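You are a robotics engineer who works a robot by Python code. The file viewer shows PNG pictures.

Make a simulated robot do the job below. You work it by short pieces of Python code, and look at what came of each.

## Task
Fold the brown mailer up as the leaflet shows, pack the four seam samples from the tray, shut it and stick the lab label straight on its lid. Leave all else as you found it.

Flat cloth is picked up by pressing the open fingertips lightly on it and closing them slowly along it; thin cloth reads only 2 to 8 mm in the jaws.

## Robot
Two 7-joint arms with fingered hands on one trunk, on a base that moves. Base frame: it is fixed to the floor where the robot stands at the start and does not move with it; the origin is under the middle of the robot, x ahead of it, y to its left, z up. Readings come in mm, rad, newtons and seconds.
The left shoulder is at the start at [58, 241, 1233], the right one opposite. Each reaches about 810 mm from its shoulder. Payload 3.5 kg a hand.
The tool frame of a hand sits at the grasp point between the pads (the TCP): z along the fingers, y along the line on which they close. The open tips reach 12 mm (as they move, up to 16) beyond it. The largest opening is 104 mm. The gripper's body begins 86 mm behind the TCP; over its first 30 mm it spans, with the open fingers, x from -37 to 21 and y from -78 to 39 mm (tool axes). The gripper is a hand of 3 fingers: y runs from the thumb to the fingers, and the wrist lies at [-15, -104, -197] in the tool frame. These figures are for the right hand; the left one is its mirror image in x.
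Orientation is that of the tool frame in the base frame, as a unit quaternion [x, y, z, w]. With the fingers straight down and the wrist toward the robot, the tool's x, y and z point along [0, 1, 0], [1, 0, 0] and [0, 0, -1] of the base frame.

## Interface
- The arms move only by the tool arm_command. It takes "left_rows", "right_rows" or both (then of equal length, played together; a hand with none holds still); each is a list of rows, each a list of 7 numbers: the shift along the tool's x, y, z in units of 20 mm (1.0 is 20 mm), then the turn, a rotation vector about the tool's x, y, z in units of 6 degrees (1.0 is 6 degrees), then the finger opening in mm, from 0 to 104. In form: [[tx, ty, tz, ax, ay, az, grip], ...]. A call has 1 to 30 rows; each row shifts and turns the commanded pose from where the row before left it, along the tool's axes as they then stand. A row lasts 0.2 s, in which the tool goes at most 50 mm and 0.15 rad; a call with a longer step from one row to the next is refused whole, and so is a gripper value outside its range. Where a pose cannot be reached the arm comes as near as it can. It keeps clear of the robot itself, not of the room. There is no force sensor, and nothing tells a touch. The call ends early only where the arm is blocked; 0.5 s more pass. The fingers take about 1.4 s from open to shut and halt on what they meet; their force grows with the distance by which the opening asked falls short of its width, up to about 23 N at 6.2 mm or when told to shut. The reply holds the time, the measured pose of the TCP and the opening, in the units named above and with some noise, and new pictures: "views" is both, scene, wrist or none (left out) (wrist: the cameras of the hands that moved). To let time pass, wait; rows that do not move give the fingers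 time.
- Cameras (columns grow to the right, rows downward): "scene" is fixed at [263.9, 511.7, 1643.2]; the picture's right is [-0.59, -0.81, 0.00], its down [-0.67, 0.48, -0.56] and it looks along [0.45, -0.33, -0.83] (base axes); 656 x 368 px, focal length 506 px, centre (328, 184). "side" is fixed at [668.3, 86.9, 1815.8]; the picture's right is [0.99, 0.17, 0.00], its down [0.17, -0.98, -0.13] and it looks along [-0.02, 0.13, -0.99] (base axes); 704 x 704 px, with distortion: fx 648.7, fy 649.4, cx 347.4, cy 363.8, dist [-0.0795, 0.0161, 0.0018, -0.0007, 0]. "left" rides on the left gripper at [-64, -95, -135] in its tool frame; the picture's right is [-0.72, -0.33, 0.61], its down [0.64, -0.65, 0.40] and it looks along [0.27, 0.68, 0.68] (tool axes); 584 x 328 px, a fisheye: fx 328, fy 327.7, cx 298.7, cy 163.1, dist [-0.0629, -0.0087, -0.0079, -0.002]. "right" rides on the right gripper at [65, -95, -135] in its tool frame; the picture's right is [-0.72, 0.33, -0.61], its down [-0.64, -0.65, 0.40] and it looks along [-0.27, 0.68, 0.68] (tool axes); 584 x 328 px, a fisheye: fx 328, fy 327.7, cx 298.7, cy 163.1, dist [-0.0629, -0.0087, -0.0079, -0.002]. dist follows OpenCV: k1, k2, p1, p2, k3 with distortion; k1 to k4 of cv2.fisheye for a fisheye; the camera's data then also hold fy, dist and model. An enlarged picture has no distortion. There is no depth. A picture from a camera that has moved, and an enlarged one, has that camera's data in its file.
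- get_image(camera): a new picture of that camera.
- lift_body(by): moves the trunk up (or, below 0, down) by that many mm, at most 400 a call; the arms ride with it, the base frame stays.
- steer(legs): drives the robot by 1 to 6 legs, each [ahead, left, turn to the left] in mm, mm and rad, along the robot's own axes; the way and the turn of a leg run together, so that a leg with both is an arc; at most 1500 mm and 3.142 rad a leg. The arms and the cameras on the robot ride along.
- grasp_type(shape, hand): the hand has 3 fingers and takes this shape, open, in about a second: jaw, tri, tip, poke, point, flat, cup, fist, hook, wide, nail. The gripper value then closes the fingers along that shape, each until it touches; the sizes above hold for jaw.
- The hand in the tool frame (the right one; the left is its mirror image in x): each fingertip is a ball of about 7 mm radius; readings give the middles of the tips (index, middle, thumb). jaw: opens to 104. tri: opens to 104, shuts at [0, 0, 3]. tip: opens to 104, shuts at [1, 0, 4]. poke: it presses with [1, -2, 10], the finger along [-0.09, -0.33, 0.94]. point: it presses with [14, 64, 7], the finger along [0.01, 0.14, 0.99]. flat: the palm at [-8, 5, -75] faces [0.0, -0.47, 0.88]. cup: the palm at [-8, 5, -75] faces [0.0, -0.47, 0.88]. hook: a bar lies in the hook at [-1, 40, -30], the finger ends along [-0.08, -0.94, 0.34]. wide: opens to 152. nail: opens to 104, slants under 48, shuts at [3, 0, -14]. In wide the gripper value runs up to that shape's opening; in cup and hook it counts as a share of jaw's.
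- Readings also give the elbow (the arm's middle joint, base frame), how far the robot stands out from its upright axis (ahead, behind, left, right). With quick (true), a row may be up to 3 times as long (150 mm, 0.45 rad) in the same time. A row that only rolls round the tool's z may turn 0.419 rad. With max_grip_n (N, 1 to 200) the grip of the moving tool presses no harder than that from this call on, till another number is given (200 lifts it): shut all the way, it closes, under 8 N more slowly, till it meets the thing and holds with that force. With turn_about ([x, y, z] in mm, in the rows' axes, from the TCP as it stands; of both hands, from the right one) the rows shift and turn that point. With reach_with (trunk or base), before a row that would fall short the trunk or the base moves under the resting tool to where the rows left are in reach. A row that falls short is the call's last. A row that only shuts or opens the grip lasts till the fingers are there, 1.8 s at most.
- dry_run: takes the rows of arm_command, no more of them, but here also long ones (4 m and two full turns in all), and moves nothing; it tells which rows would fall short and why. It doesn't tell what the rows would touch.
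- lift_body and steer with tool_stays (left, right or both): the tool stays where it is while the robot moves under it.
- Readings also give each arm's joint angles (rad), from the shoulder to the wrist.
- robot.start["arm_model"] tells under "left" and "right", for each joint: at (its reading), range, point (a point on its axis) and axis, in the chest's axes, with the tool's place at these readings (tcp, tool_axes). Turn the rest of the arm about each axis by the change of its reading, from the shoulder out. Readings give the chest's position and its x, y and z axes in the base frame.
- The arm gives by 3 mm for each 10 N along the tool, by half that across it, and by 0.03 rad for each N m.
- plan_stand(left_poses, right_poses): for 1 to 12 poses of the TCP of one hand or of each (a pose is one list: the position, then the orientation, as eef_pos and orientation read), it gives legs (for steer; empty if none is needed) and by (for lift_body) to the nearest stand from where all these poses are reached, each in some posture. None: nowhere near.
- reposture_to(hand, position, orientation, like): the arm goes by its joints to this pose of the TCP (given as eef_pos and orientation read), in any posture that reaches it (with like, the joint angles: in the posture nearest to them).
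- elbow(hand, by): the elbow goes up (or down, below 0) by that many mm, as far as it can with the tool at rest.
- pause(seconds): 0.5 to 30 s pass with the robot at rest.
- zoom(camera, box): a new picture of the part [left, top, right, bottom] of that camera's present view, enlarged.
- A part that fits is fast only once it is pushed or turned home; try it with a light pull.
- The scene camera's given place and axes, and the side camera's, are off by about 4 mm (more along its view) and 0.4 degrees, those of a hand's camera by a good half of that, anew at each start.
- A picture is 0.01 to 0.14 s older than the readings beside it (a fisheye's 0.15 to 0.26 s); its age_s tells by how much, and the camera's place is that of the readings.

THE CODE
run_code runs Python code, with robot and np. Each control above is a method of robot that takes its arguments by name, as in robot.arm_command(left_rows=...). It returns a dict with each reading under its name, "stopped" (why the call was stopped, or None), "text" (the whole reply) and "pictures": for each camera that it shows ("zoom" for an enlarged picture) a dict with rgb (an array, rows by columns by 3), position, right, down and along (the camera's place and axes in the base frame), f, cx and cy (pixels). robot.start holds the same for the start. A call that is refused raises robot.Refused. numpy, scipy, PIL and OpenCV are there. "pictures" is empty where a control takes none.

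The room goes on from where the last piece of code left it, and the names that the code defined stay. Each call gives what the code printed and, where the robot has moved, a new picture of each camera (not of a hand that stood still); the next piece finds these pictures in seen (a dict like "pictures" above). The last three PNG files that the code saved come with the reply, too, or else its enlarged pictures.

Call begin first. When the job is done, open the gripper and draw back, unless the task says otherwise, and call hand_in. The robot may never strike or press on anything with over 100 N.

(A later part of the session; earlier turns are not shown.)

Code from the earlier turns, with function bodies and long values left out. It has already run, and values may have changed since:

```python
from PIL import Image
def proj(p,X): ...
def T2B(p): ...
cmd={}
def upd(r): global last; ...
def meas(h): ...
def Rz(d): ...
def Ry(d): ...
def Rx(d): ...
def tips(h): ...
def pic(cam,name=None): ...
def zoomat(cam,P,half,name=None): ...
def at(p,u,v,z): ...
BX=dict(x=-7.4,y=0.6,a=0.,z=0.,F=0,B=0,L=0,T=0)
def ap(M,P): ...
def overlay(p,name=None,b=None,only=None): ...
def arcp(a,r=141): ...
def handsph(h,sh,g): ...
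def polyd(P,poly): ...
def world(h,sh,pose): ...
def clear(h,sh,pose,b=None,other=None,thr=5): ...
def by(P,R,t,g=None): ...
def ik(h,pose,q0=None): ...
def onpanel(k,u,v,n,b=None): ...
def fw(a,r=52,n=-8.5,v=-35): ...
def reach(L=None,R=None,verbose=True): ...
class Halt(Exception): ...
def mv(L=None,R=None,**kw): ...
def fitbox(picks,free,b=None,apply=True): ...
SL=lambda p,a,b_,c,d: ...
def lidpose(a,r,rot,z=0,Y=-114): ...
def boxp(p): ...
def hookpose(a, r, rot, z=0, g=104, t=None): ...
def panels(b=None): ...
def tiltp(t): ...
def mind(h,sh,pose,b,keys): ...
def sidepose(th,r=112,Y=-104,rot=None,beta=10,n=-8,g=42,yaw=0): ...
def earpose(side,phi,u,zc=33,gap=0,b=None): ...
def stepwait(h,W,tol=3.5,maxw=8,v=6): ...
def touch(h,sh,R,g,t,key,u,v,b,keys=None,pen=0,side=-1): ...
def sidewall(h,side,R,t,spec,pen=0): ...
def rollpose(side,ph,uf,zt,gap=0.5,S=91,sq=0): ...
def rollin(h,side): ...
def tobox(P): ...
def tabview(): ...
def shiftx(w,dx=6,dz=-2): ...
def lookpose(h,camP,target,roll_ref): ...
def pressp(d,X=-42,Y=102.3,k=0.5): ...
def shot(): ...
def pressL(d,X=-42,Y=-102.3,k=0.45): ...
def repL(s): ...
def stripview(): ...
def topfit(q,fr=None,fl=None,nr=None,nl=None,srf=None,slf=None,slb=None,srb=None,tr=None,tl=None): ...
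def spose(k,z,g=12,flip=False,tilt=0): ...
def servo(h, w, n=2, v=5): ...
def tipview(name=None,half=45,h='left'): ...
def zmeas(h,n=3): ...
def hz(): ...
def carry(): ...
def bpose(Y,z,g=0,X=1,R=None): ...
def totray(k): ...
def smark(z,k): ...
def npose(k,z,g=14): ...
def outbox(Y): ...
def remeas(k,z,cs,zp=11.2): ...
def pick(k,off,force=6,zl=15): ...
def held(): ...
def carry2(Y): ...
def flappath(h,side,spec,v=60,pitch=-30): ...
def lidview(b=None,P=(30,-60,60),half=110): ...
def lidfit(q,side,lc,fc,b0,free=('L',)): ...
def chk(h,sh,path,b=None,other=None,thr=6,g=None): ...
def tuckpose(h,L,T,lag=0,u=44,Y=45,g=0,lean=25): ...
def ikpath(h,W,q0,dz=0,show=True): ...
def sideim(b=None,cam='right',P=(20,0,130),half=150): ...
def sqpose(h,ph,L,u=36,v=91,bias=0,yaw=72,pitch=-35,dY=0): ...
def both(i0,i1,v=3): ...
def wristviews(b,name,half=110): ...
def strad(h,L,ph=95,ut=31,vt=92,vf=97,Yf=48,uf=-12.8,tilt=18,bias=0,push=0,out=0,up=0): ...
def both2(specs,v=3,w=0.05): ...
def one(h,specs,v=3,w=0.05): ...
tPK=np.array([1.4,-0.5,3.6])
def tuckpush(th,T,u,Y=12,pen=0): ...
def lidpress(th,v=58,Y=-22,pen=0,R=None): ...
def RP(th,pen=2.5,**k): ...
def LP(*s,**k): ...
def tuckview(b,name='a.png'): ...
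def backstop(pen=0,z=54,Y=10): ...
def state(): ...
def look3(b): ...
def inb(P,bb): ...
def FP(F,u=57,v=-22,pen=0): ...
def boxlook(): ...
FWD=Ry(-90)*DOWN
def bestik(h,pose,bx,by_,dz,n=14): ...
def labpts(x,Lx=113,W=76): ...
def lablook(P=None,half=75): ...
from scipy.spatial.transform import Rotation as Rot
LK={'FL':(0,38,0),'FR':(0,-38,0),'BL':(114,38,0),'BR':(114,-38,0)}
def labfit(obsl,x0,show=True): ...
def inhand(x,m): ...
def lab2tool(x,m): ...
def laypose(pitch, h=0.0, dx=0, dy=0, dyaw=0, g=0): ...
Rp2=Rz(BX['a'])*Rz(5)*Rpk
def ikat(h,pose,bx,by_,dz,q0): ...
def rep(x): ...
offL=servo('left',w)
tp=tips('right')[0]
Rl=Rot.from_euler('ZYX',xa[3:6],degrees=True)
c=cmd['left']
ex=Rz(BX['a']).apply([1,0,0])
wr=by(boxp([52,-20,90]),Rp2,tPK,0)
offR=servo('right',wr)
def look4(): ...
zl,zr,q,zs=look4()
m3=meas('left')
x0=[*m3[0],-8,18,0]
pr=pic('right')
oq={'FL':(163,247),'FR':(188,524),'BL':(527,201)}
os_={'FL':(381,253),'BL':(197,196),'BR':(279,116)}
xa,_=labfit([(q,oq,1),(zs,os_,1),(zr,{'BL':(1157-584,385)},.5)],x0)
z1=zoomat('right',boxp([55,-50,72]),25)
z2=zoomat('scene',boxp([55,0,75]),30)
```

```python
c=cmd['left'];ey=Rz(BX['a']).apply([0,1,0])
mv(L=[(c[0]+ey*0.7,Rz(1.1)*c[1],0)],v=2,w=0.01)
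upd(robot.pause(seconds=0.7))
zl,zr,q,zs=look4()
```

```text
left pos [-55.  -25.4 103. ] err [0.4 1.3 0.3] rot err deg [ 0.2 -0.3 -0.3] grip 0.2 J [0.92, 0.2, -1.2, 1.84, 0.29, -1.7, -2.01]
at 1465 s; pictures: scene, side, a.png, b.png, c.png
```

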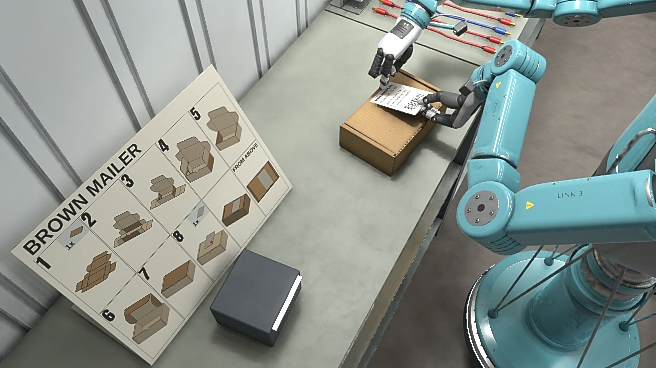

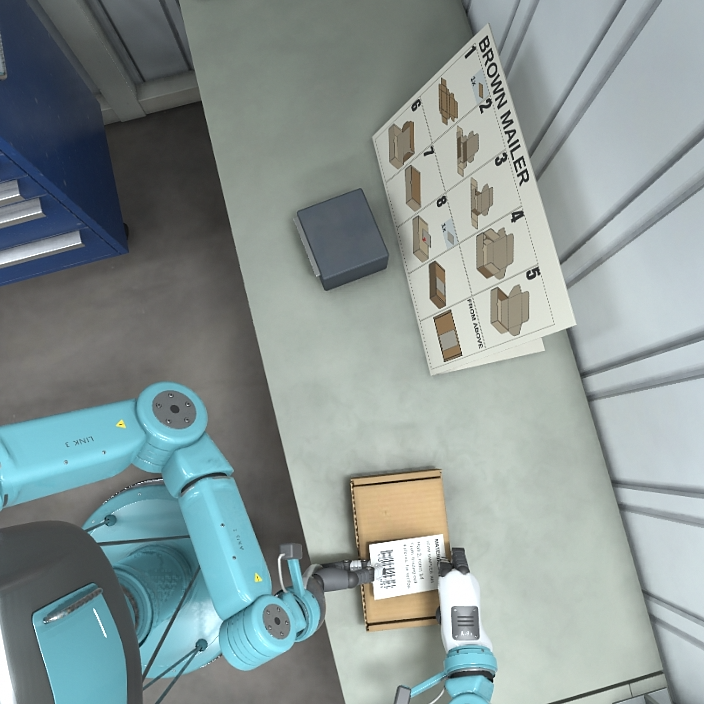

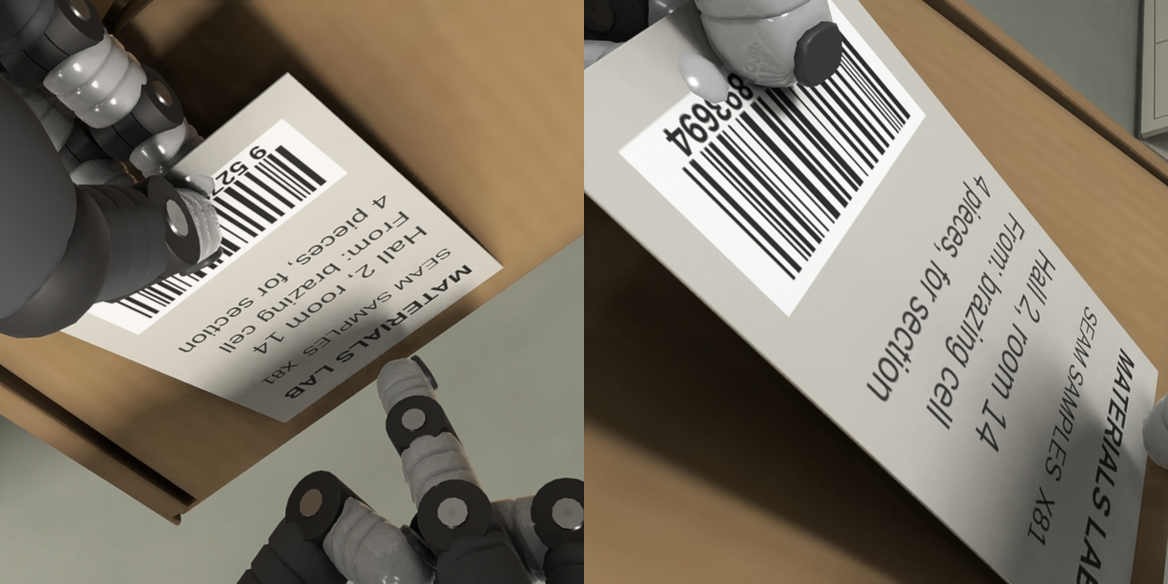

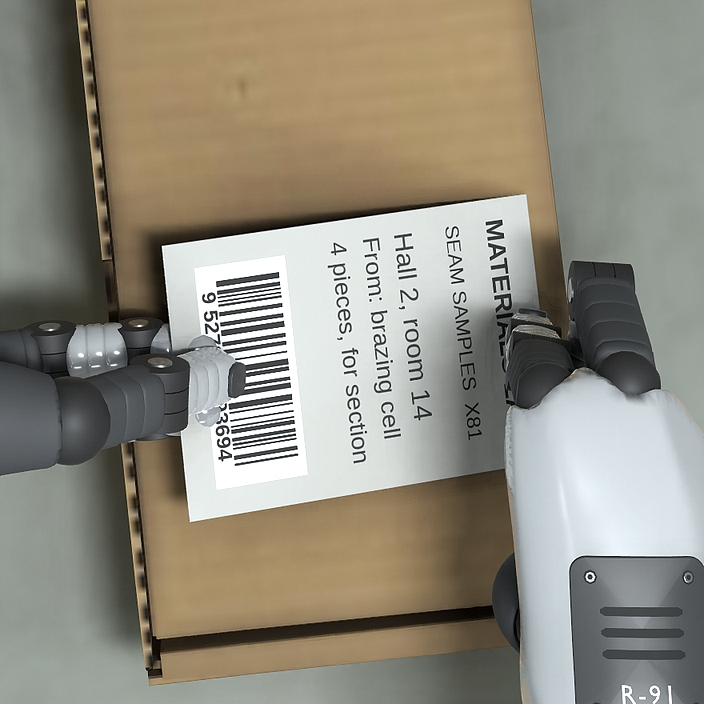

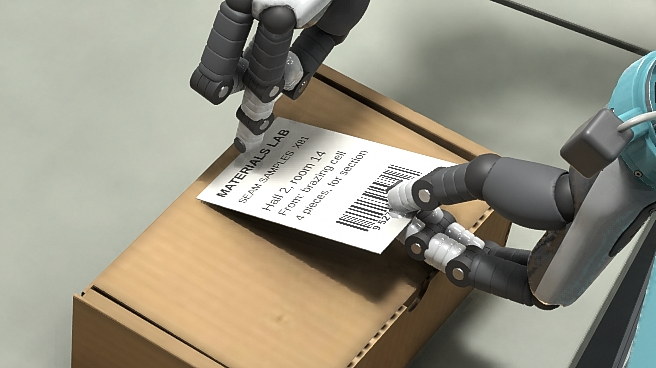

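```python
m3=meas('left');x0=[*m3[0],-8,18,0]
xa,_=labfit([(q,{'FL':(162,245),'FR':(190,522),'BL':(526,194)},1),(zs,{'FL':(379,254),'BL':(195,198),'BR':(277,118)},1),(zr,{'BL':(1157-584,372)},.5)],x0);rep(xa)
def RT_(x,y,z): 
    w=by(boxp([x,y,z]),Rp2,tPK,0);return (w[0]+offR,Rp2,0)
mv(R=[RT_(53.5,-20.5,82)],v=5)
print(tobox(tips('right')[0]))
mv(R=[RT_(53.5,-20.5,76.5)],v=2)
upd(robot.pause(seconds=0.5));print(tobox(tips('right')[0]))
zl,zr,q,zs=look4()
z1=zoomat('left',boxp([52,-20,73]),30);Image.fromarray(np.hstack([zl['rgb'],z1['rgb']])).save('a.png')
```

```text
front centre [-62.  -26.3 102.4] yaw/pitch/roll [-8.7 16.3  0.3] res 2.8
{'FL': [-51.4, 18.0, 102.6], 'FR': [-52.0, -58.0, 102.3], 'BL': [58.0, 17.3, 70.5], 'BR': [57.4, -58.7, 70.2]} rel ypr [-0.4 16.3  0.3]
right pos [ 44.9 -43.6  84.6] err [ 0.5  0.4 -0.2] rot err deg [0.1 0.1 0.1] grip 0.0 J [1.05, 0.13, -0.69, 0.88, 1.46, -1.05, -1.12]
[ 53.5 -20.5  82.1]
right pos [ 44.8 -42.5  82.2] err [0.4 1.5 2.9] rot err deg [ 0.1 -0.1  0.1] grip 0.0 J [1.04, 0.12, -0.68, 0.87, 1.46, -1.05, -1.14]
[ 54.4 -20.2  78. ]
at 1467 s; pictures: scene, right, side, b.png, c.png, a.png
```

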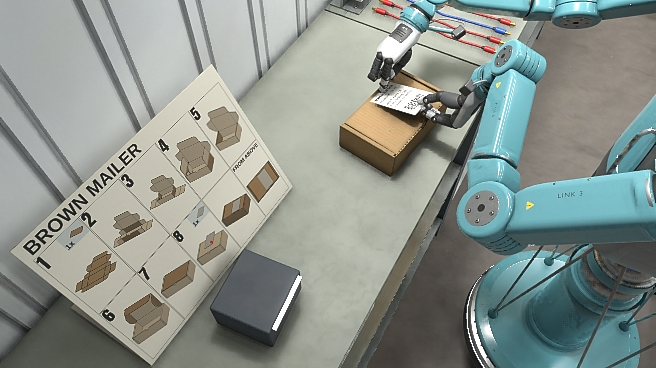

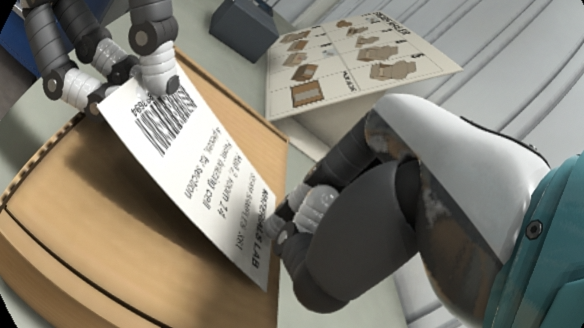

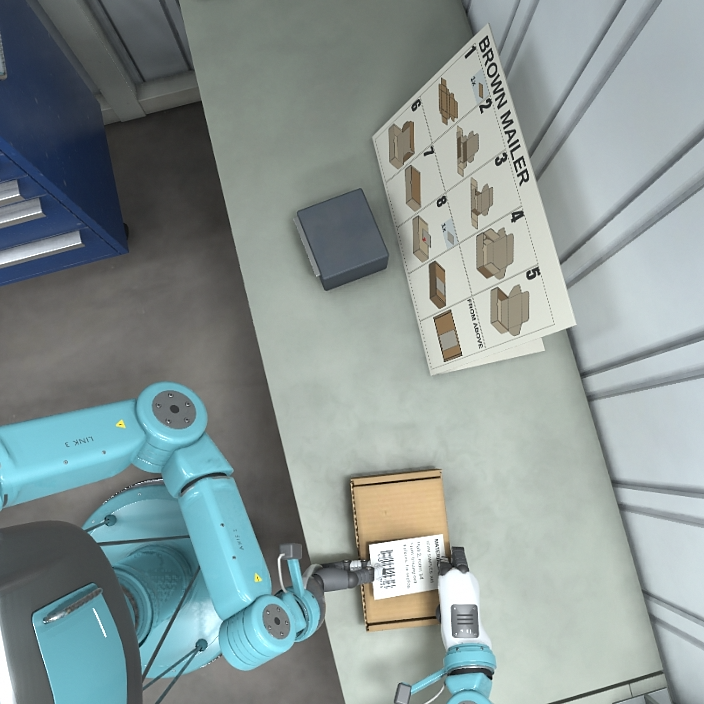

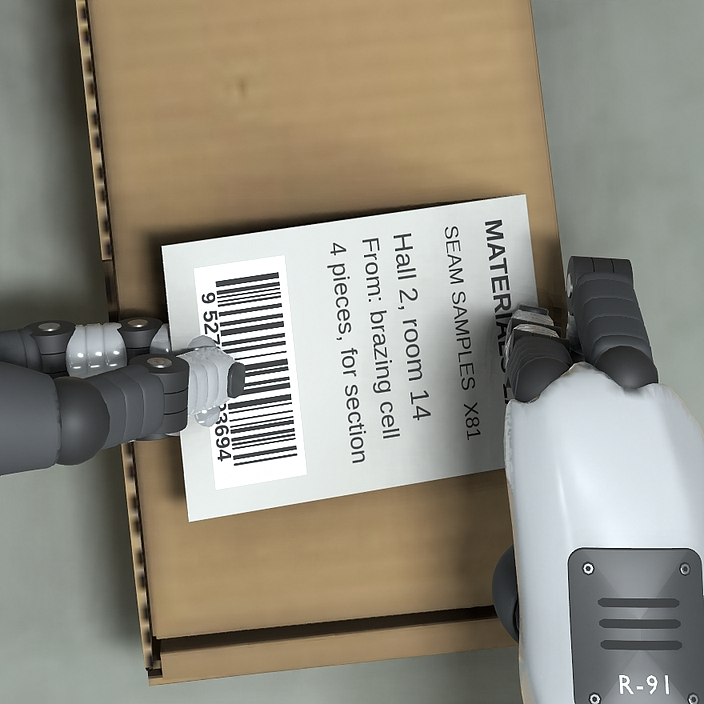

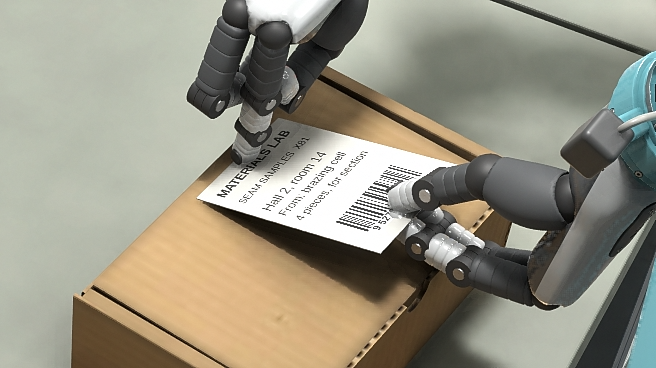

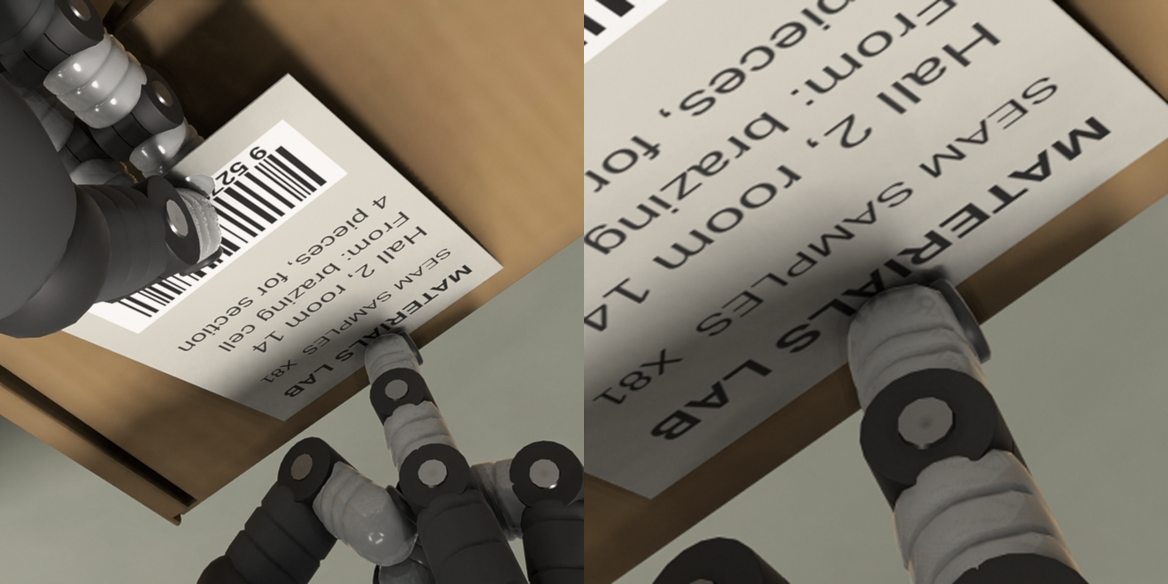

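```python
mv(R=[RT_(53.3,-20.5,75.7)],v=2)
c=cmd['left']
w=(c[0]+[0,0,2.5],c[1],8)
print(clear('left','jaw',(w[0]-offL,w[1],8),BX,thr=10))
mv(L=[w],v=2)
upd(robot.pause(seconds=0.8));print(tobox(tips('right')[0]),[tobox(t).round(1) for t in tips('left')])
zl,zr,q,zs=look4()
```

```text
right pos [ 43.8 -43.9  82.1] err [-0.4  0.1  3.6] rot err deg [ 0.1 -0.1  0.1] grip 0.0 J [1.04, 0.13, -0.68, 0.87, 1.46, -1.05, -1.14]
F-M2 5.4; L-M2 9.5; T-M2 9.5
left pos [-55.6 -26.8 104.1] err [-0.2 -0.1 -1.1] rot err deg [ 0.2 -0.2 -0.4] grip 3.4 J [0.92, 0.2, -1.2, 1.84, 0.29, -1.71, -2.01]
[ 55.  -18.5  78.8] [array([-45.2, -13.2,  94.2]), array([-46.1, -30. ,  95.3]), array([-40.7, -18.5, 112. ])]
at 1469 s; pictures: scene, left, side, a.png, b.png, c.png
```

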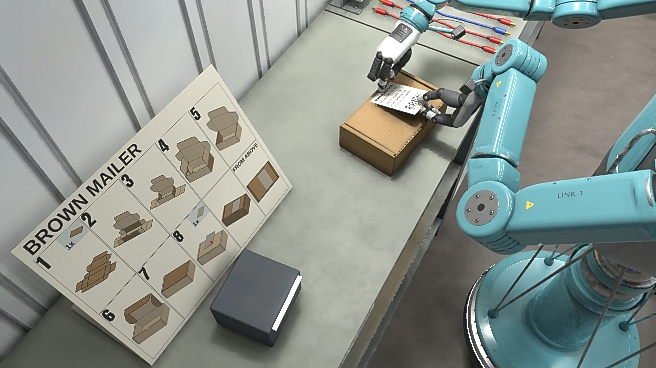

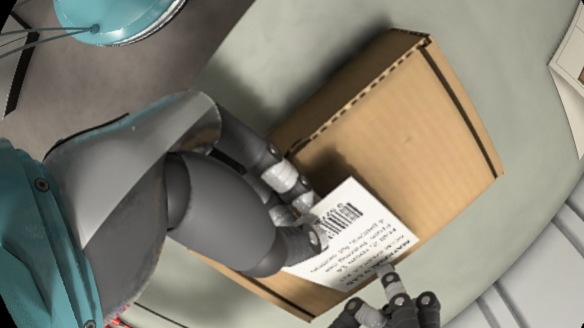

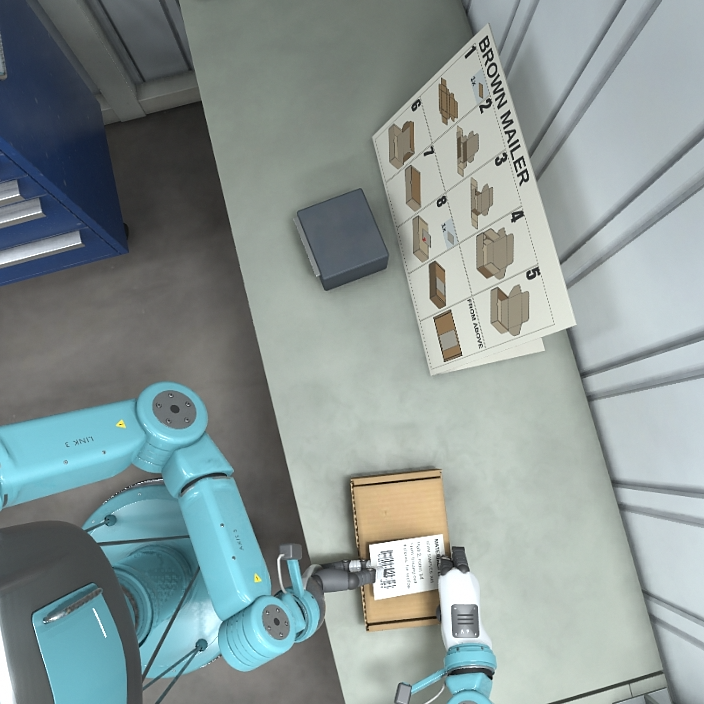

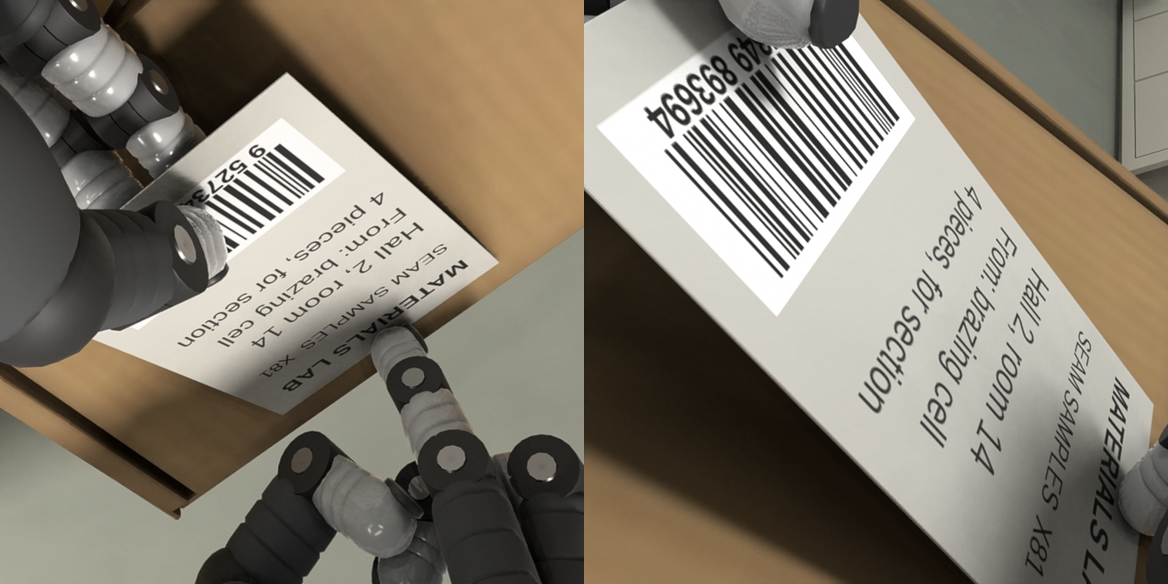

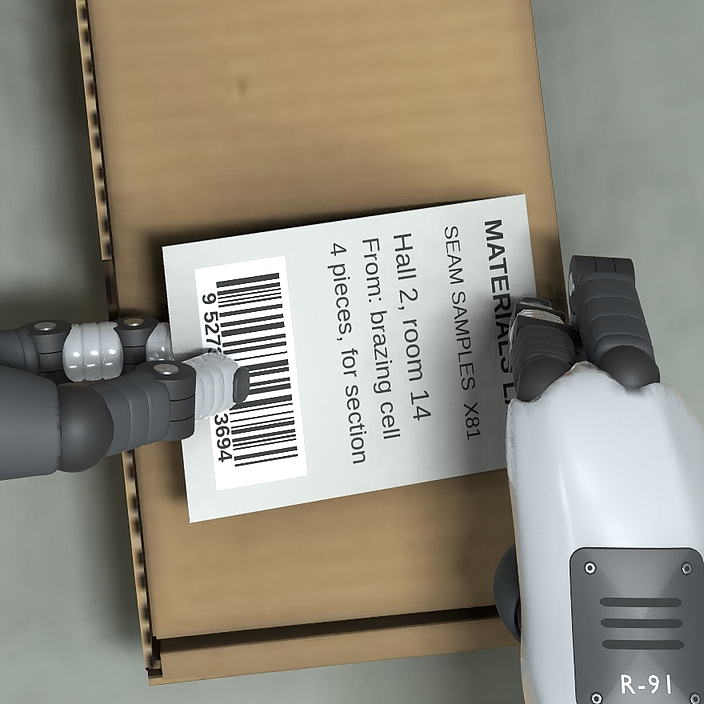

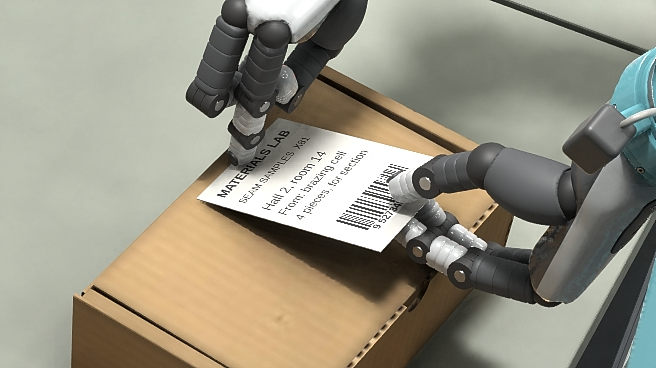

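```python
c=cmd['left']
mv(L=[(c[0]-ex*14,c[1],8),(c[0]-ex*34,c[1],8)],v=4)
upd(robot.pause(seconds=0.6));print(tobox(tips('right')[0]))
zl,zr,q,zs=look4()
```

```text
left pos [-89.3 -19.5 105.8] err [-0.2  2.2  0.6] rot err deg [ 0.2 -0.2 -0.4] grip 6.9 J [0.86, 0.22, -1.22, 1.97, 0.25, -1.78, -1.98]
[ 53.5 -20.3  78. ]
at 1472 s; pictures: scene, left, side, a.png, b.png, c.png
```

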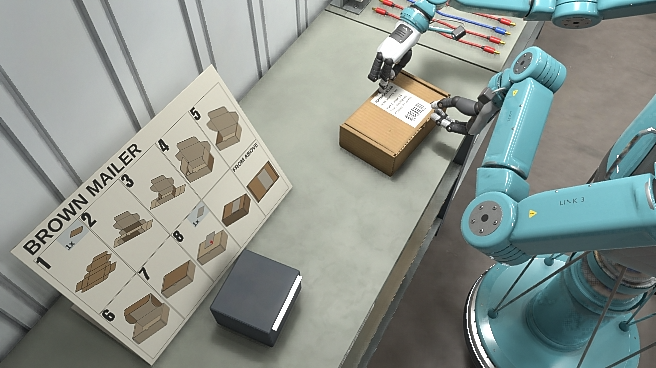

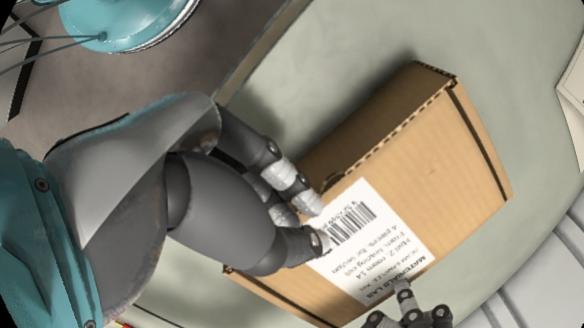

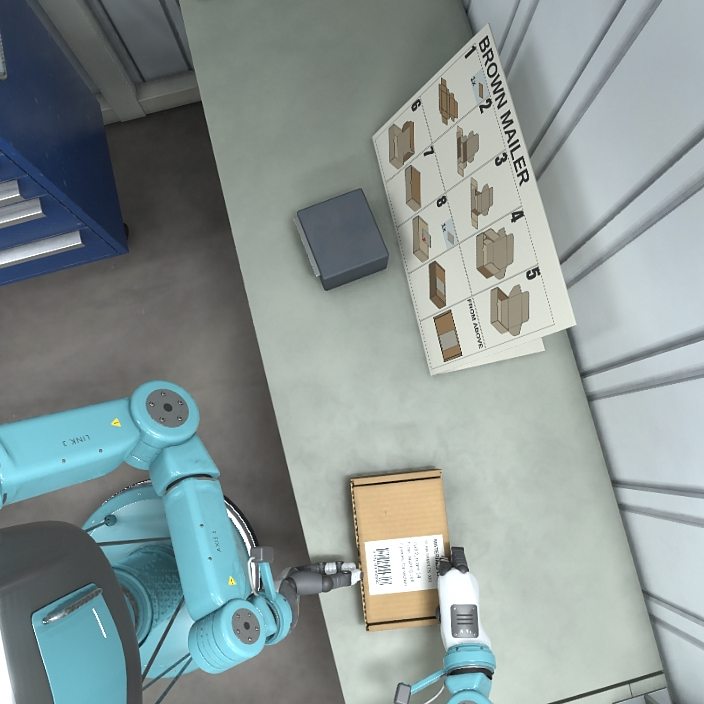

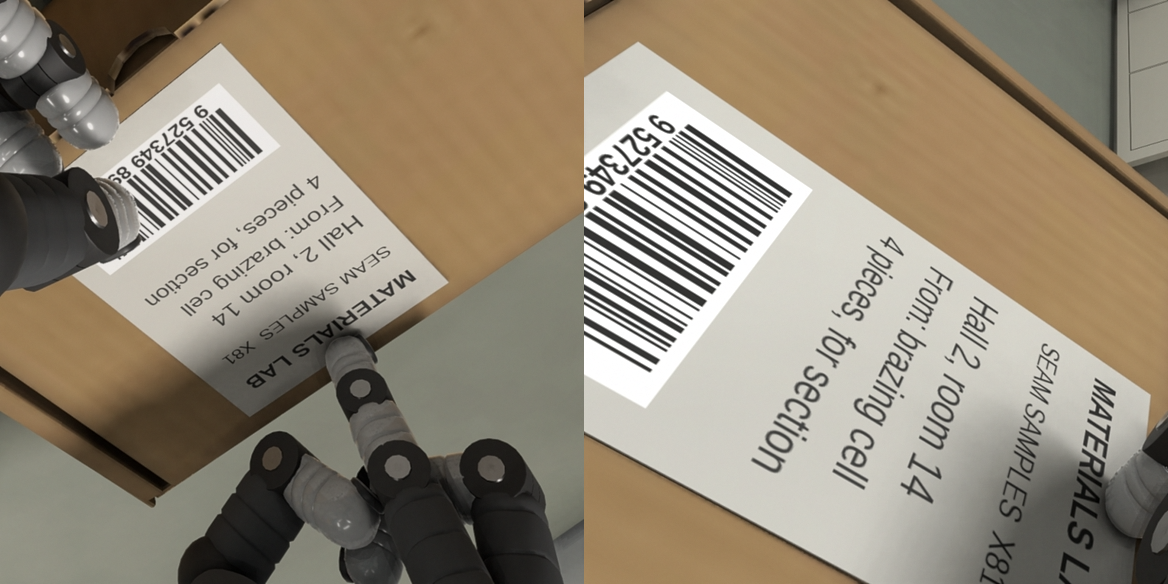

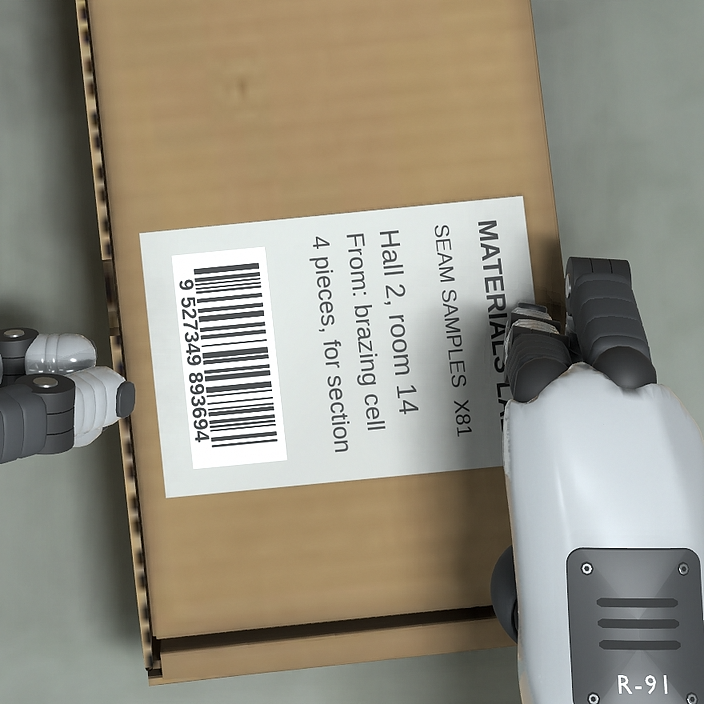

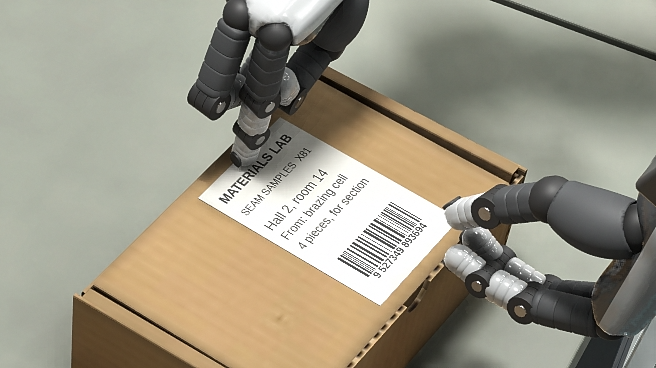

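```python
def labrep(q,o):
    P={k:tobox(at(q,*v,69.6-0.028*(57-LK[k][0]+57))) for k,v in o.items()}
    print({k:v[:2].round(1).tolist() for k,v in P.items()})
    if 'BL' in P: d=P['BL']-P['FL'];print('yaw long',np.degrees(np.arctan2(d[1],d[0])).round(2))
    d=P['FL']-P['FR'];print('yaw short',np.degrees(np.arctan2(-d[0],d[1])).round(2))
labrep(q,{'FL':(139,233),'FR':(166,497),'BL':(523,196)})
c=cmd['left']
mv(L=[(c[0]+[-10,60,15],c[1],8),(np.array([-110,190,150.]),Rz(5)*Ry(10)*FWD*Rz(180),8)],v=25)
def dab(x,y,sink=0.028,depth=2.3,hold=1.0):
    zc=78.2-sink*(53.5-x)
    c=cmd['right'];up=RT_(x,y,zc+7)
    mv(R=[(np.array([c[0][0],c[0][1],max(up[0][2],c[0][2])]),Rp2,0),up],v=12,show=False)
    z=zc-depth
    for i in range(4):
        mv(R=[RT_(x,y,z)],v=2.5,show=False)
        t=[]
        for j in range(2): upd(robot.pause(seconds=0.5));t.append(tobox(tips('right')[0]))
        t=np.mean(t,0);e=t[2]-z
        if e>1.6: break
        z-=1.2
    print((x,y),'cmd z',round(z,1),'tip',t.round(1),'defl',round(e,1))
    mv(R=[RT_(x,y,zc+7)],v=5,show=False)
mv(R=[RT_(53.3,-20.5,86)],v=3)
dab(30,-20);dab(0,-20)
zl,zr,q,zs=look4()
```

```text
{'FL': [-57.4, 17.5], 'FR': [-57.6, -58.5], 'BL': [57.1, 16.9]}
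yaw long -0.31
yaw short -0.12
left pos [-109.6  191.4  151. ] err [0.4 1.4 1. ] rot err deg [ 0.  -0.2 -0.4] grip 6.9 J [0.66, 0.91, -1.02, 2.47, 0.2, -1.61, -1.85]
right pos [ 44.4 -44.1  87.6] err [ 0.2 -0.2 -1.2] rot err deg [ 0.1 -0.1  0.1] grip 0.0 J [1.05, 0.13, -0.68, 0.89, 1.45, -1.06, -1.11]
(30, -20) cmd z 75.2 tip [ 30.3 -18.5  77.6] defl 2.4
(0, -20) cmd z 72.0 tip [  1.1 -15.3  75.6] defl 3.6
at 1488 s; pictures: scene, right, left, side, a.png, b.png, c.png
```

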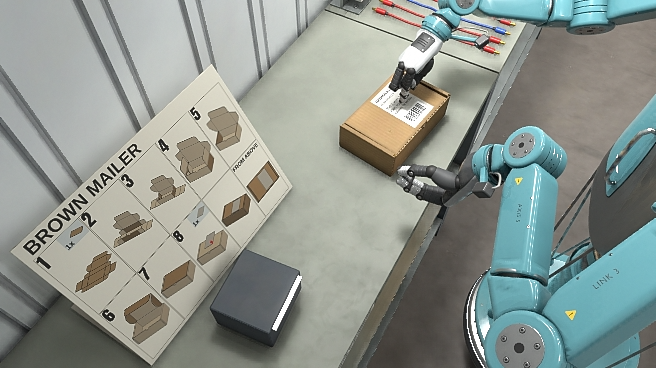

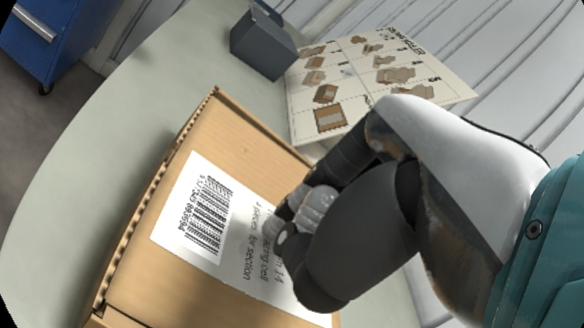

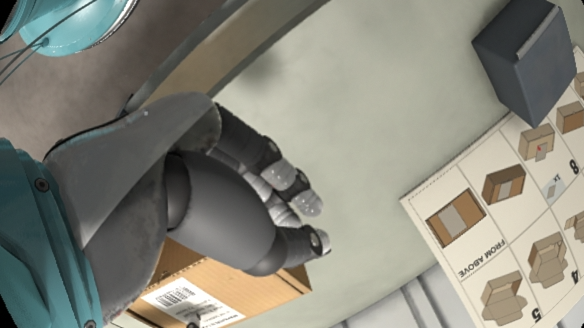

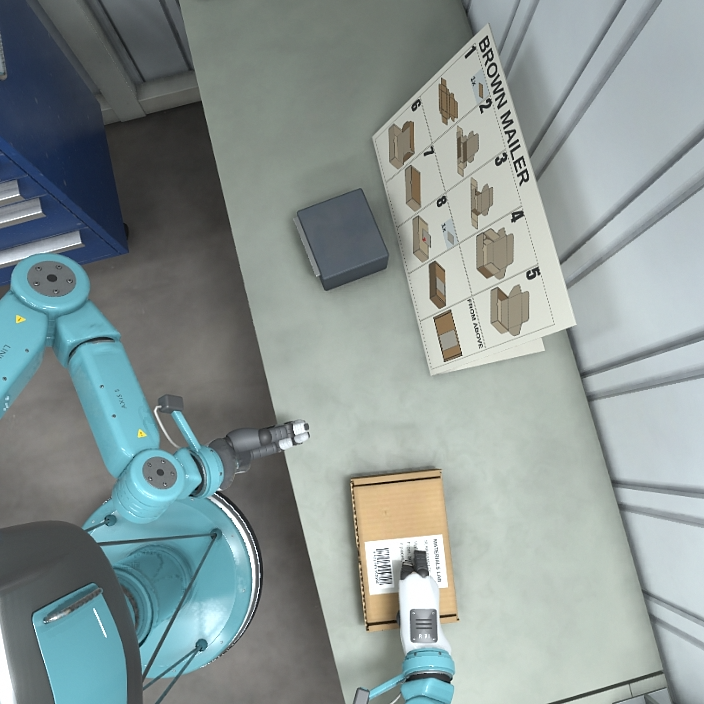

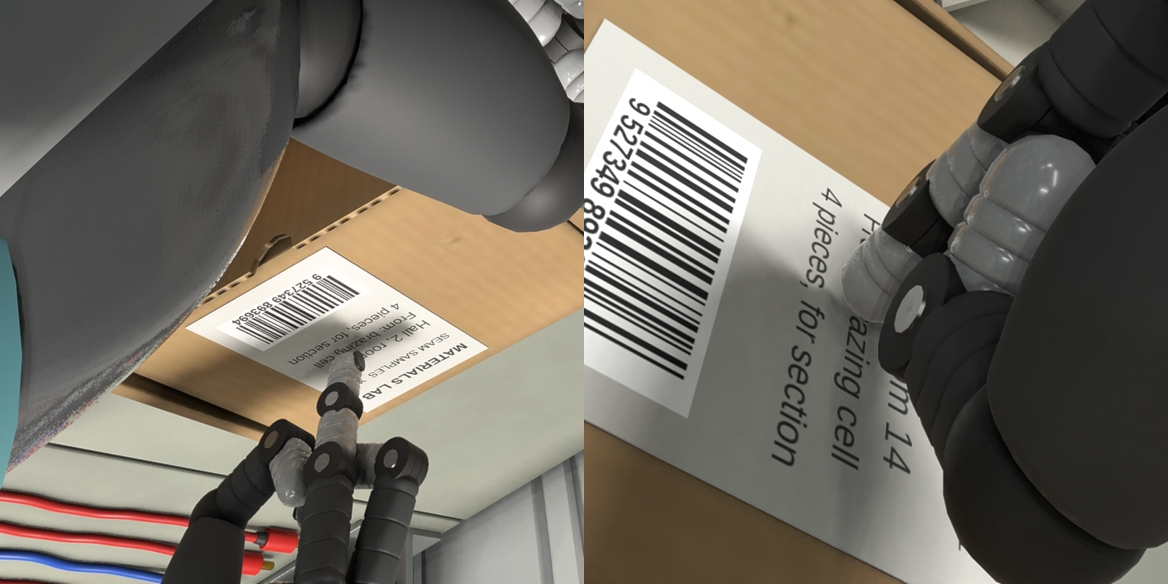

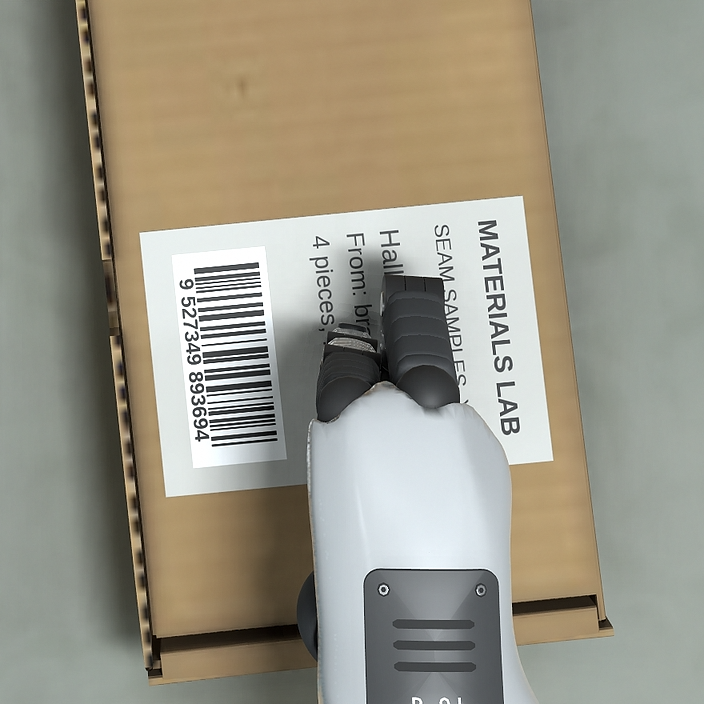

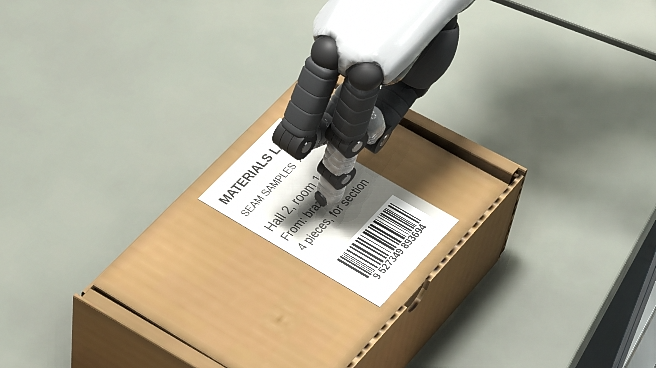

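```python
for x,y in [(-25,-21),(-45,-21),(-45,4),(-15,4),(15,4),(45,4),(45,-49),(15,-49),(-15,-49),(-45,-49)]:
    dab(x,y,sink=0.046,depth=2.0)
c=cmd['right'];mv(R=[(c[0]+[0,0,30],c[1],0),(c[0]+[30,-110,70],c[1],0)],v=20)
zl,zr,q,zs=look4()
```

```text
(-25, -21) cmd z 72.6 tip [-23.4 -19.7  75. ] defl 2.4
(-45, -21) cmd z 70.5 tip [-43.2 -20.6  73.9] defl 3.4
(-45, 4) cmd z 70.5 tip [-45.3   4.1  72.5] defl 2.0
(-15, 4) cmd z 73.0 tip [-14.5   4.2  75.4] defl 2.3
(15, 4) cmd z 73.2 tip [15.3  5.4 76. ] defl 2.7
(45, 4) cmd z 75.8 tip [44.8  5.4 77.7] defl 1.9
(45, -49) cmd z 74.6 tip [ 45.1 -49.2  78.4] defl 3.8
(15, -49) cmd z 74.4 tip [ 14.9 -50.3  76.1] defl 1.7
(-15, -49) cmd z 71.8 tip [-15.  -49.6  74.8] defl 3.0
(-45, -49) cmd z 70.5 tip [-43.9 -49.5  73.7] defl 3.2
right pos [ -28.  -169.   153.2] err [-0.9 -1.1 -0.3] rot err deg [-0.  -0.   0.1] grip 0.0 J [0.87, 0.59, -0.58, 1.53, 1.58, -1.2, -0.87]
at 1544 s; pictures: scene, right, side, a.png, b.png, c.png
```

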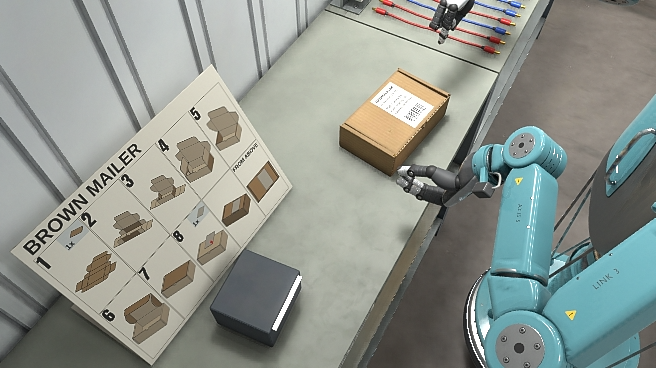

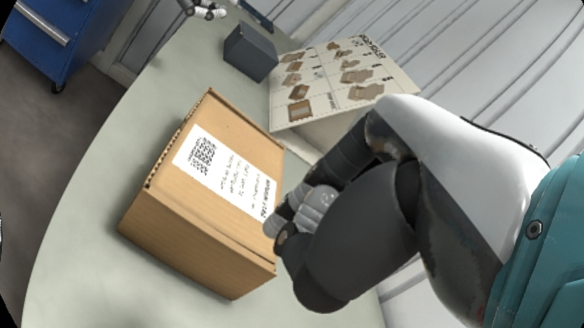

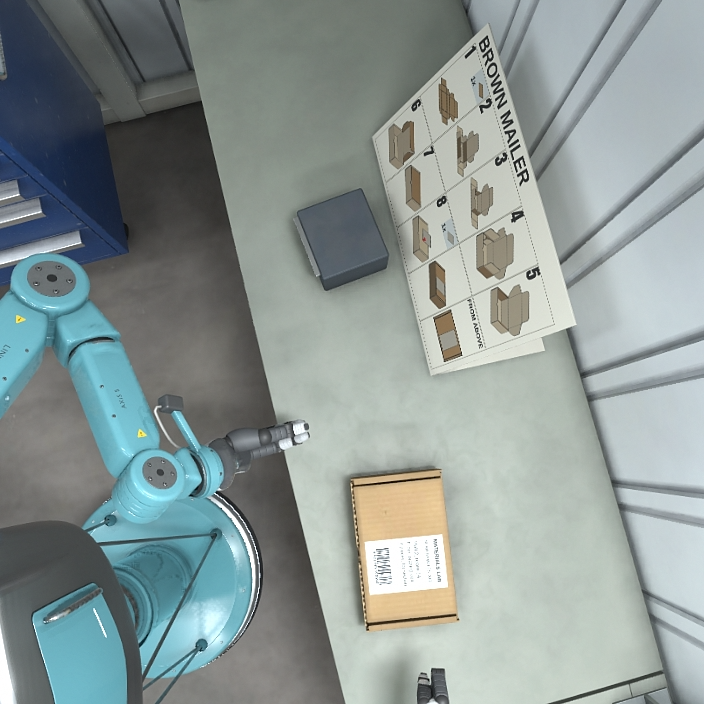

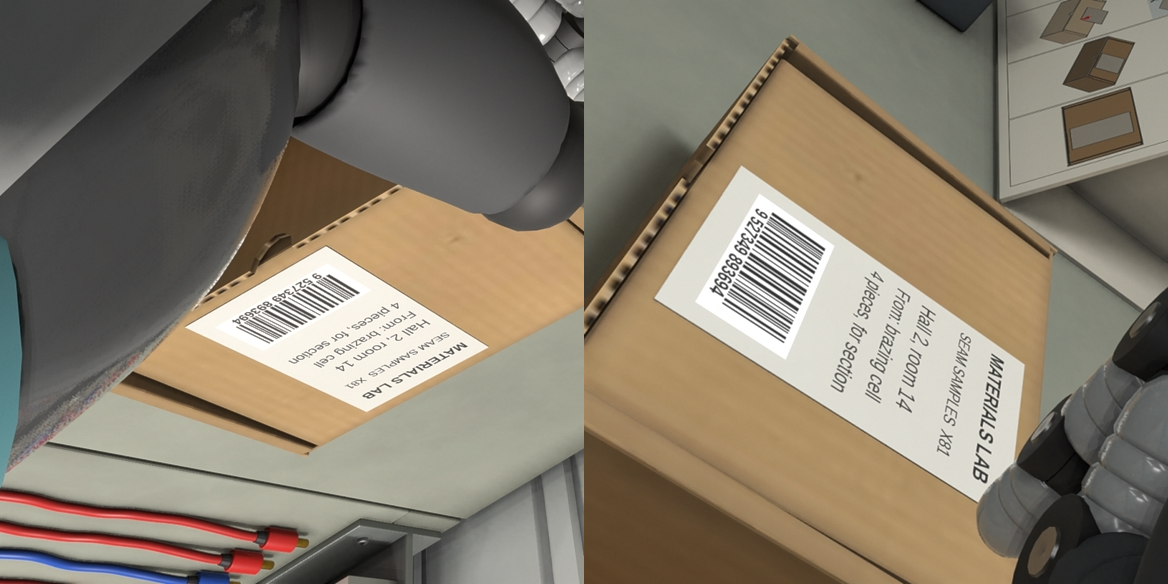

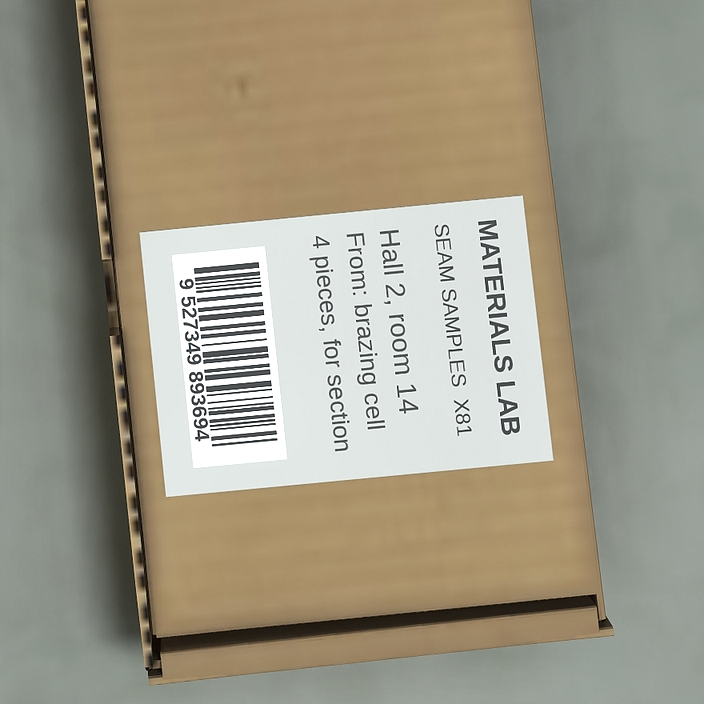

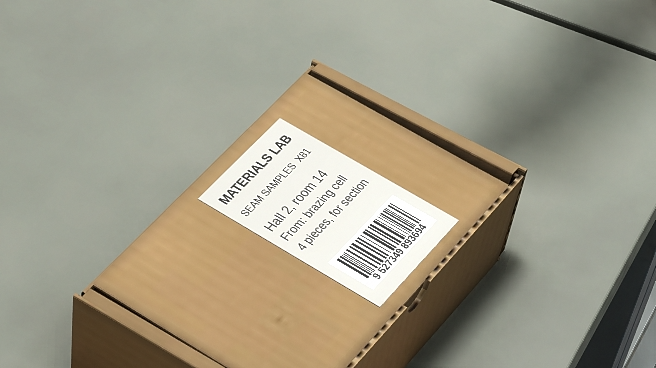

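```python
Rpad=Rz(BX['a'])*Rx(22)*Rz(-BX['a'])*Rp2
print('finger',Rpad.apply([-.09,-.33,.94]).round(2))
BX['L']=180-BX['B']+2.3
def PD(x,y,z): 
    w=by(boxp([x,y,z]),Rpad,tPK,0);return (w[0]+offR,Rpad,0)
print(clear('right','poke',PD(0,-22,74),BX,thr=12),reach(None,[PD(0,-22,100),PD(0,-22,73),PD(0,-15,73)]))
P,r,N=world('right','poke',PD(0,-22,74));print({n:round(float((P[N==n,2]-r[N==n]).min()),1) for n in set(N)})
q0=q
```

```text
finger [ 0.1  0.4 -0.9]
L-I3 0.6; LFr-T1 10.0; Pr-T1 8.1; Ir-T1 8.1 True
{np.str_('I1'): 105.8, np.str_('palm'): 115.5, np.str_('I2'): 82.6, np.str_('M1'): 111.4, np.str_('I3'): 67.6, np.str_('T2'): 73.4, np.str_('M3'): 93.6, np.str_('T3'): 73.4, np.str_('wrist'): 105.4, np.str_('M2'): 93.6, np.str_('T1'): 75.6, np.str_('cam'): 96.2}
at 1544 s; pictures: scene, side
```

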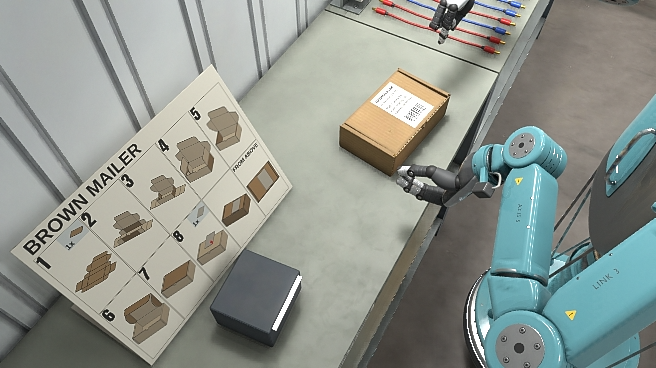

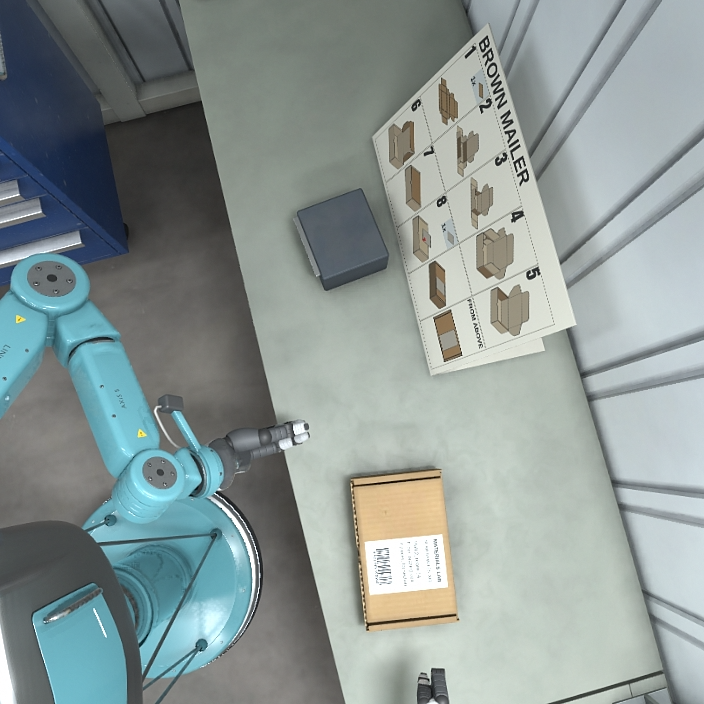

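```python
Rpad=Rz(BX['a'])*Rx(16)*Rz(-BX['a'])*Rp2
mv(R=[PD(0,-22,110),PD(0,-22,82)],v=20)
offR=offR+servo('right',by(boxp([0,-22,82]),Rpad,tPK,0))-offR
mv(R=[PD(0,-22,72.3)],v=2.5)
upd(robot.pause(seconds=1));t0=tobox(tips('right')[0]);print(t0)
mv(R=[PD(0,-16,72.3)],v=1)
upd(robot.pause(seconds=0.5));print(tobox(tips('right')[0]))
mv(R=[PD(0,-16,82)],v=3)
c=cmd['right'];mv(R=[(c[0]+[0,0,30],c[1],0),(c[0]+[-10,-130,80],Rp2,0)],v=20)
q1=zoomat('side',boxp([0,-20,80]),70) 
Image.fromarray(np.hstack([q0['rgb'],q1['rgb']])).save('a.png')
```

```text
right pos [ -9.6 -39.7  85.1] err [-0.7 -1.1  0.7] rot err deg [-0.1 -0.1 -0. ] grip 0.0 J [0.76, 0.23, -0.57, 1.2, 1.64, -0.98, -1.23]
right pos [-11.3 -38.   76.9] err [-1.1 -1.5  1.6] rot err deg [-0.2 -0.1 -0. ] grip 0.0 J [0.75, 0.22, -0.56, 1.18, 1.64, -0.97, -1.25]
[ -1.4 -21.8  74.9]
right pos [-10.6 -32.8  77.3] err [-1.2 -2.3  2. ] rot err deg [-0.1 -0.3  0. ] grip 0.0 J [0.76, 0.21, -0.57, 1.17, 1.63, -0.97, -1.25]
[ -1.7 -14.6  74.2]
right pos [-11.  -31.9  85.4] err [-1.7 -1.4  0.4] rot err deg [-0.2 -0.2  0. ] grip 0.0 J [0.76, 0.22, -0.57, 1.2, 1.62, -0.97, -1.21]
right pos [ -19.3 -162.2  166.2] err [ 0.  -1.7  1.2] rot err deg [-0.   0.  -0.2] grip 0.0 J [0.91, 0.56, -0.59, 1.51, 1.57, -1.21, -0.84]
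at 1557 s; pictures: scene, right, side, a.png
```

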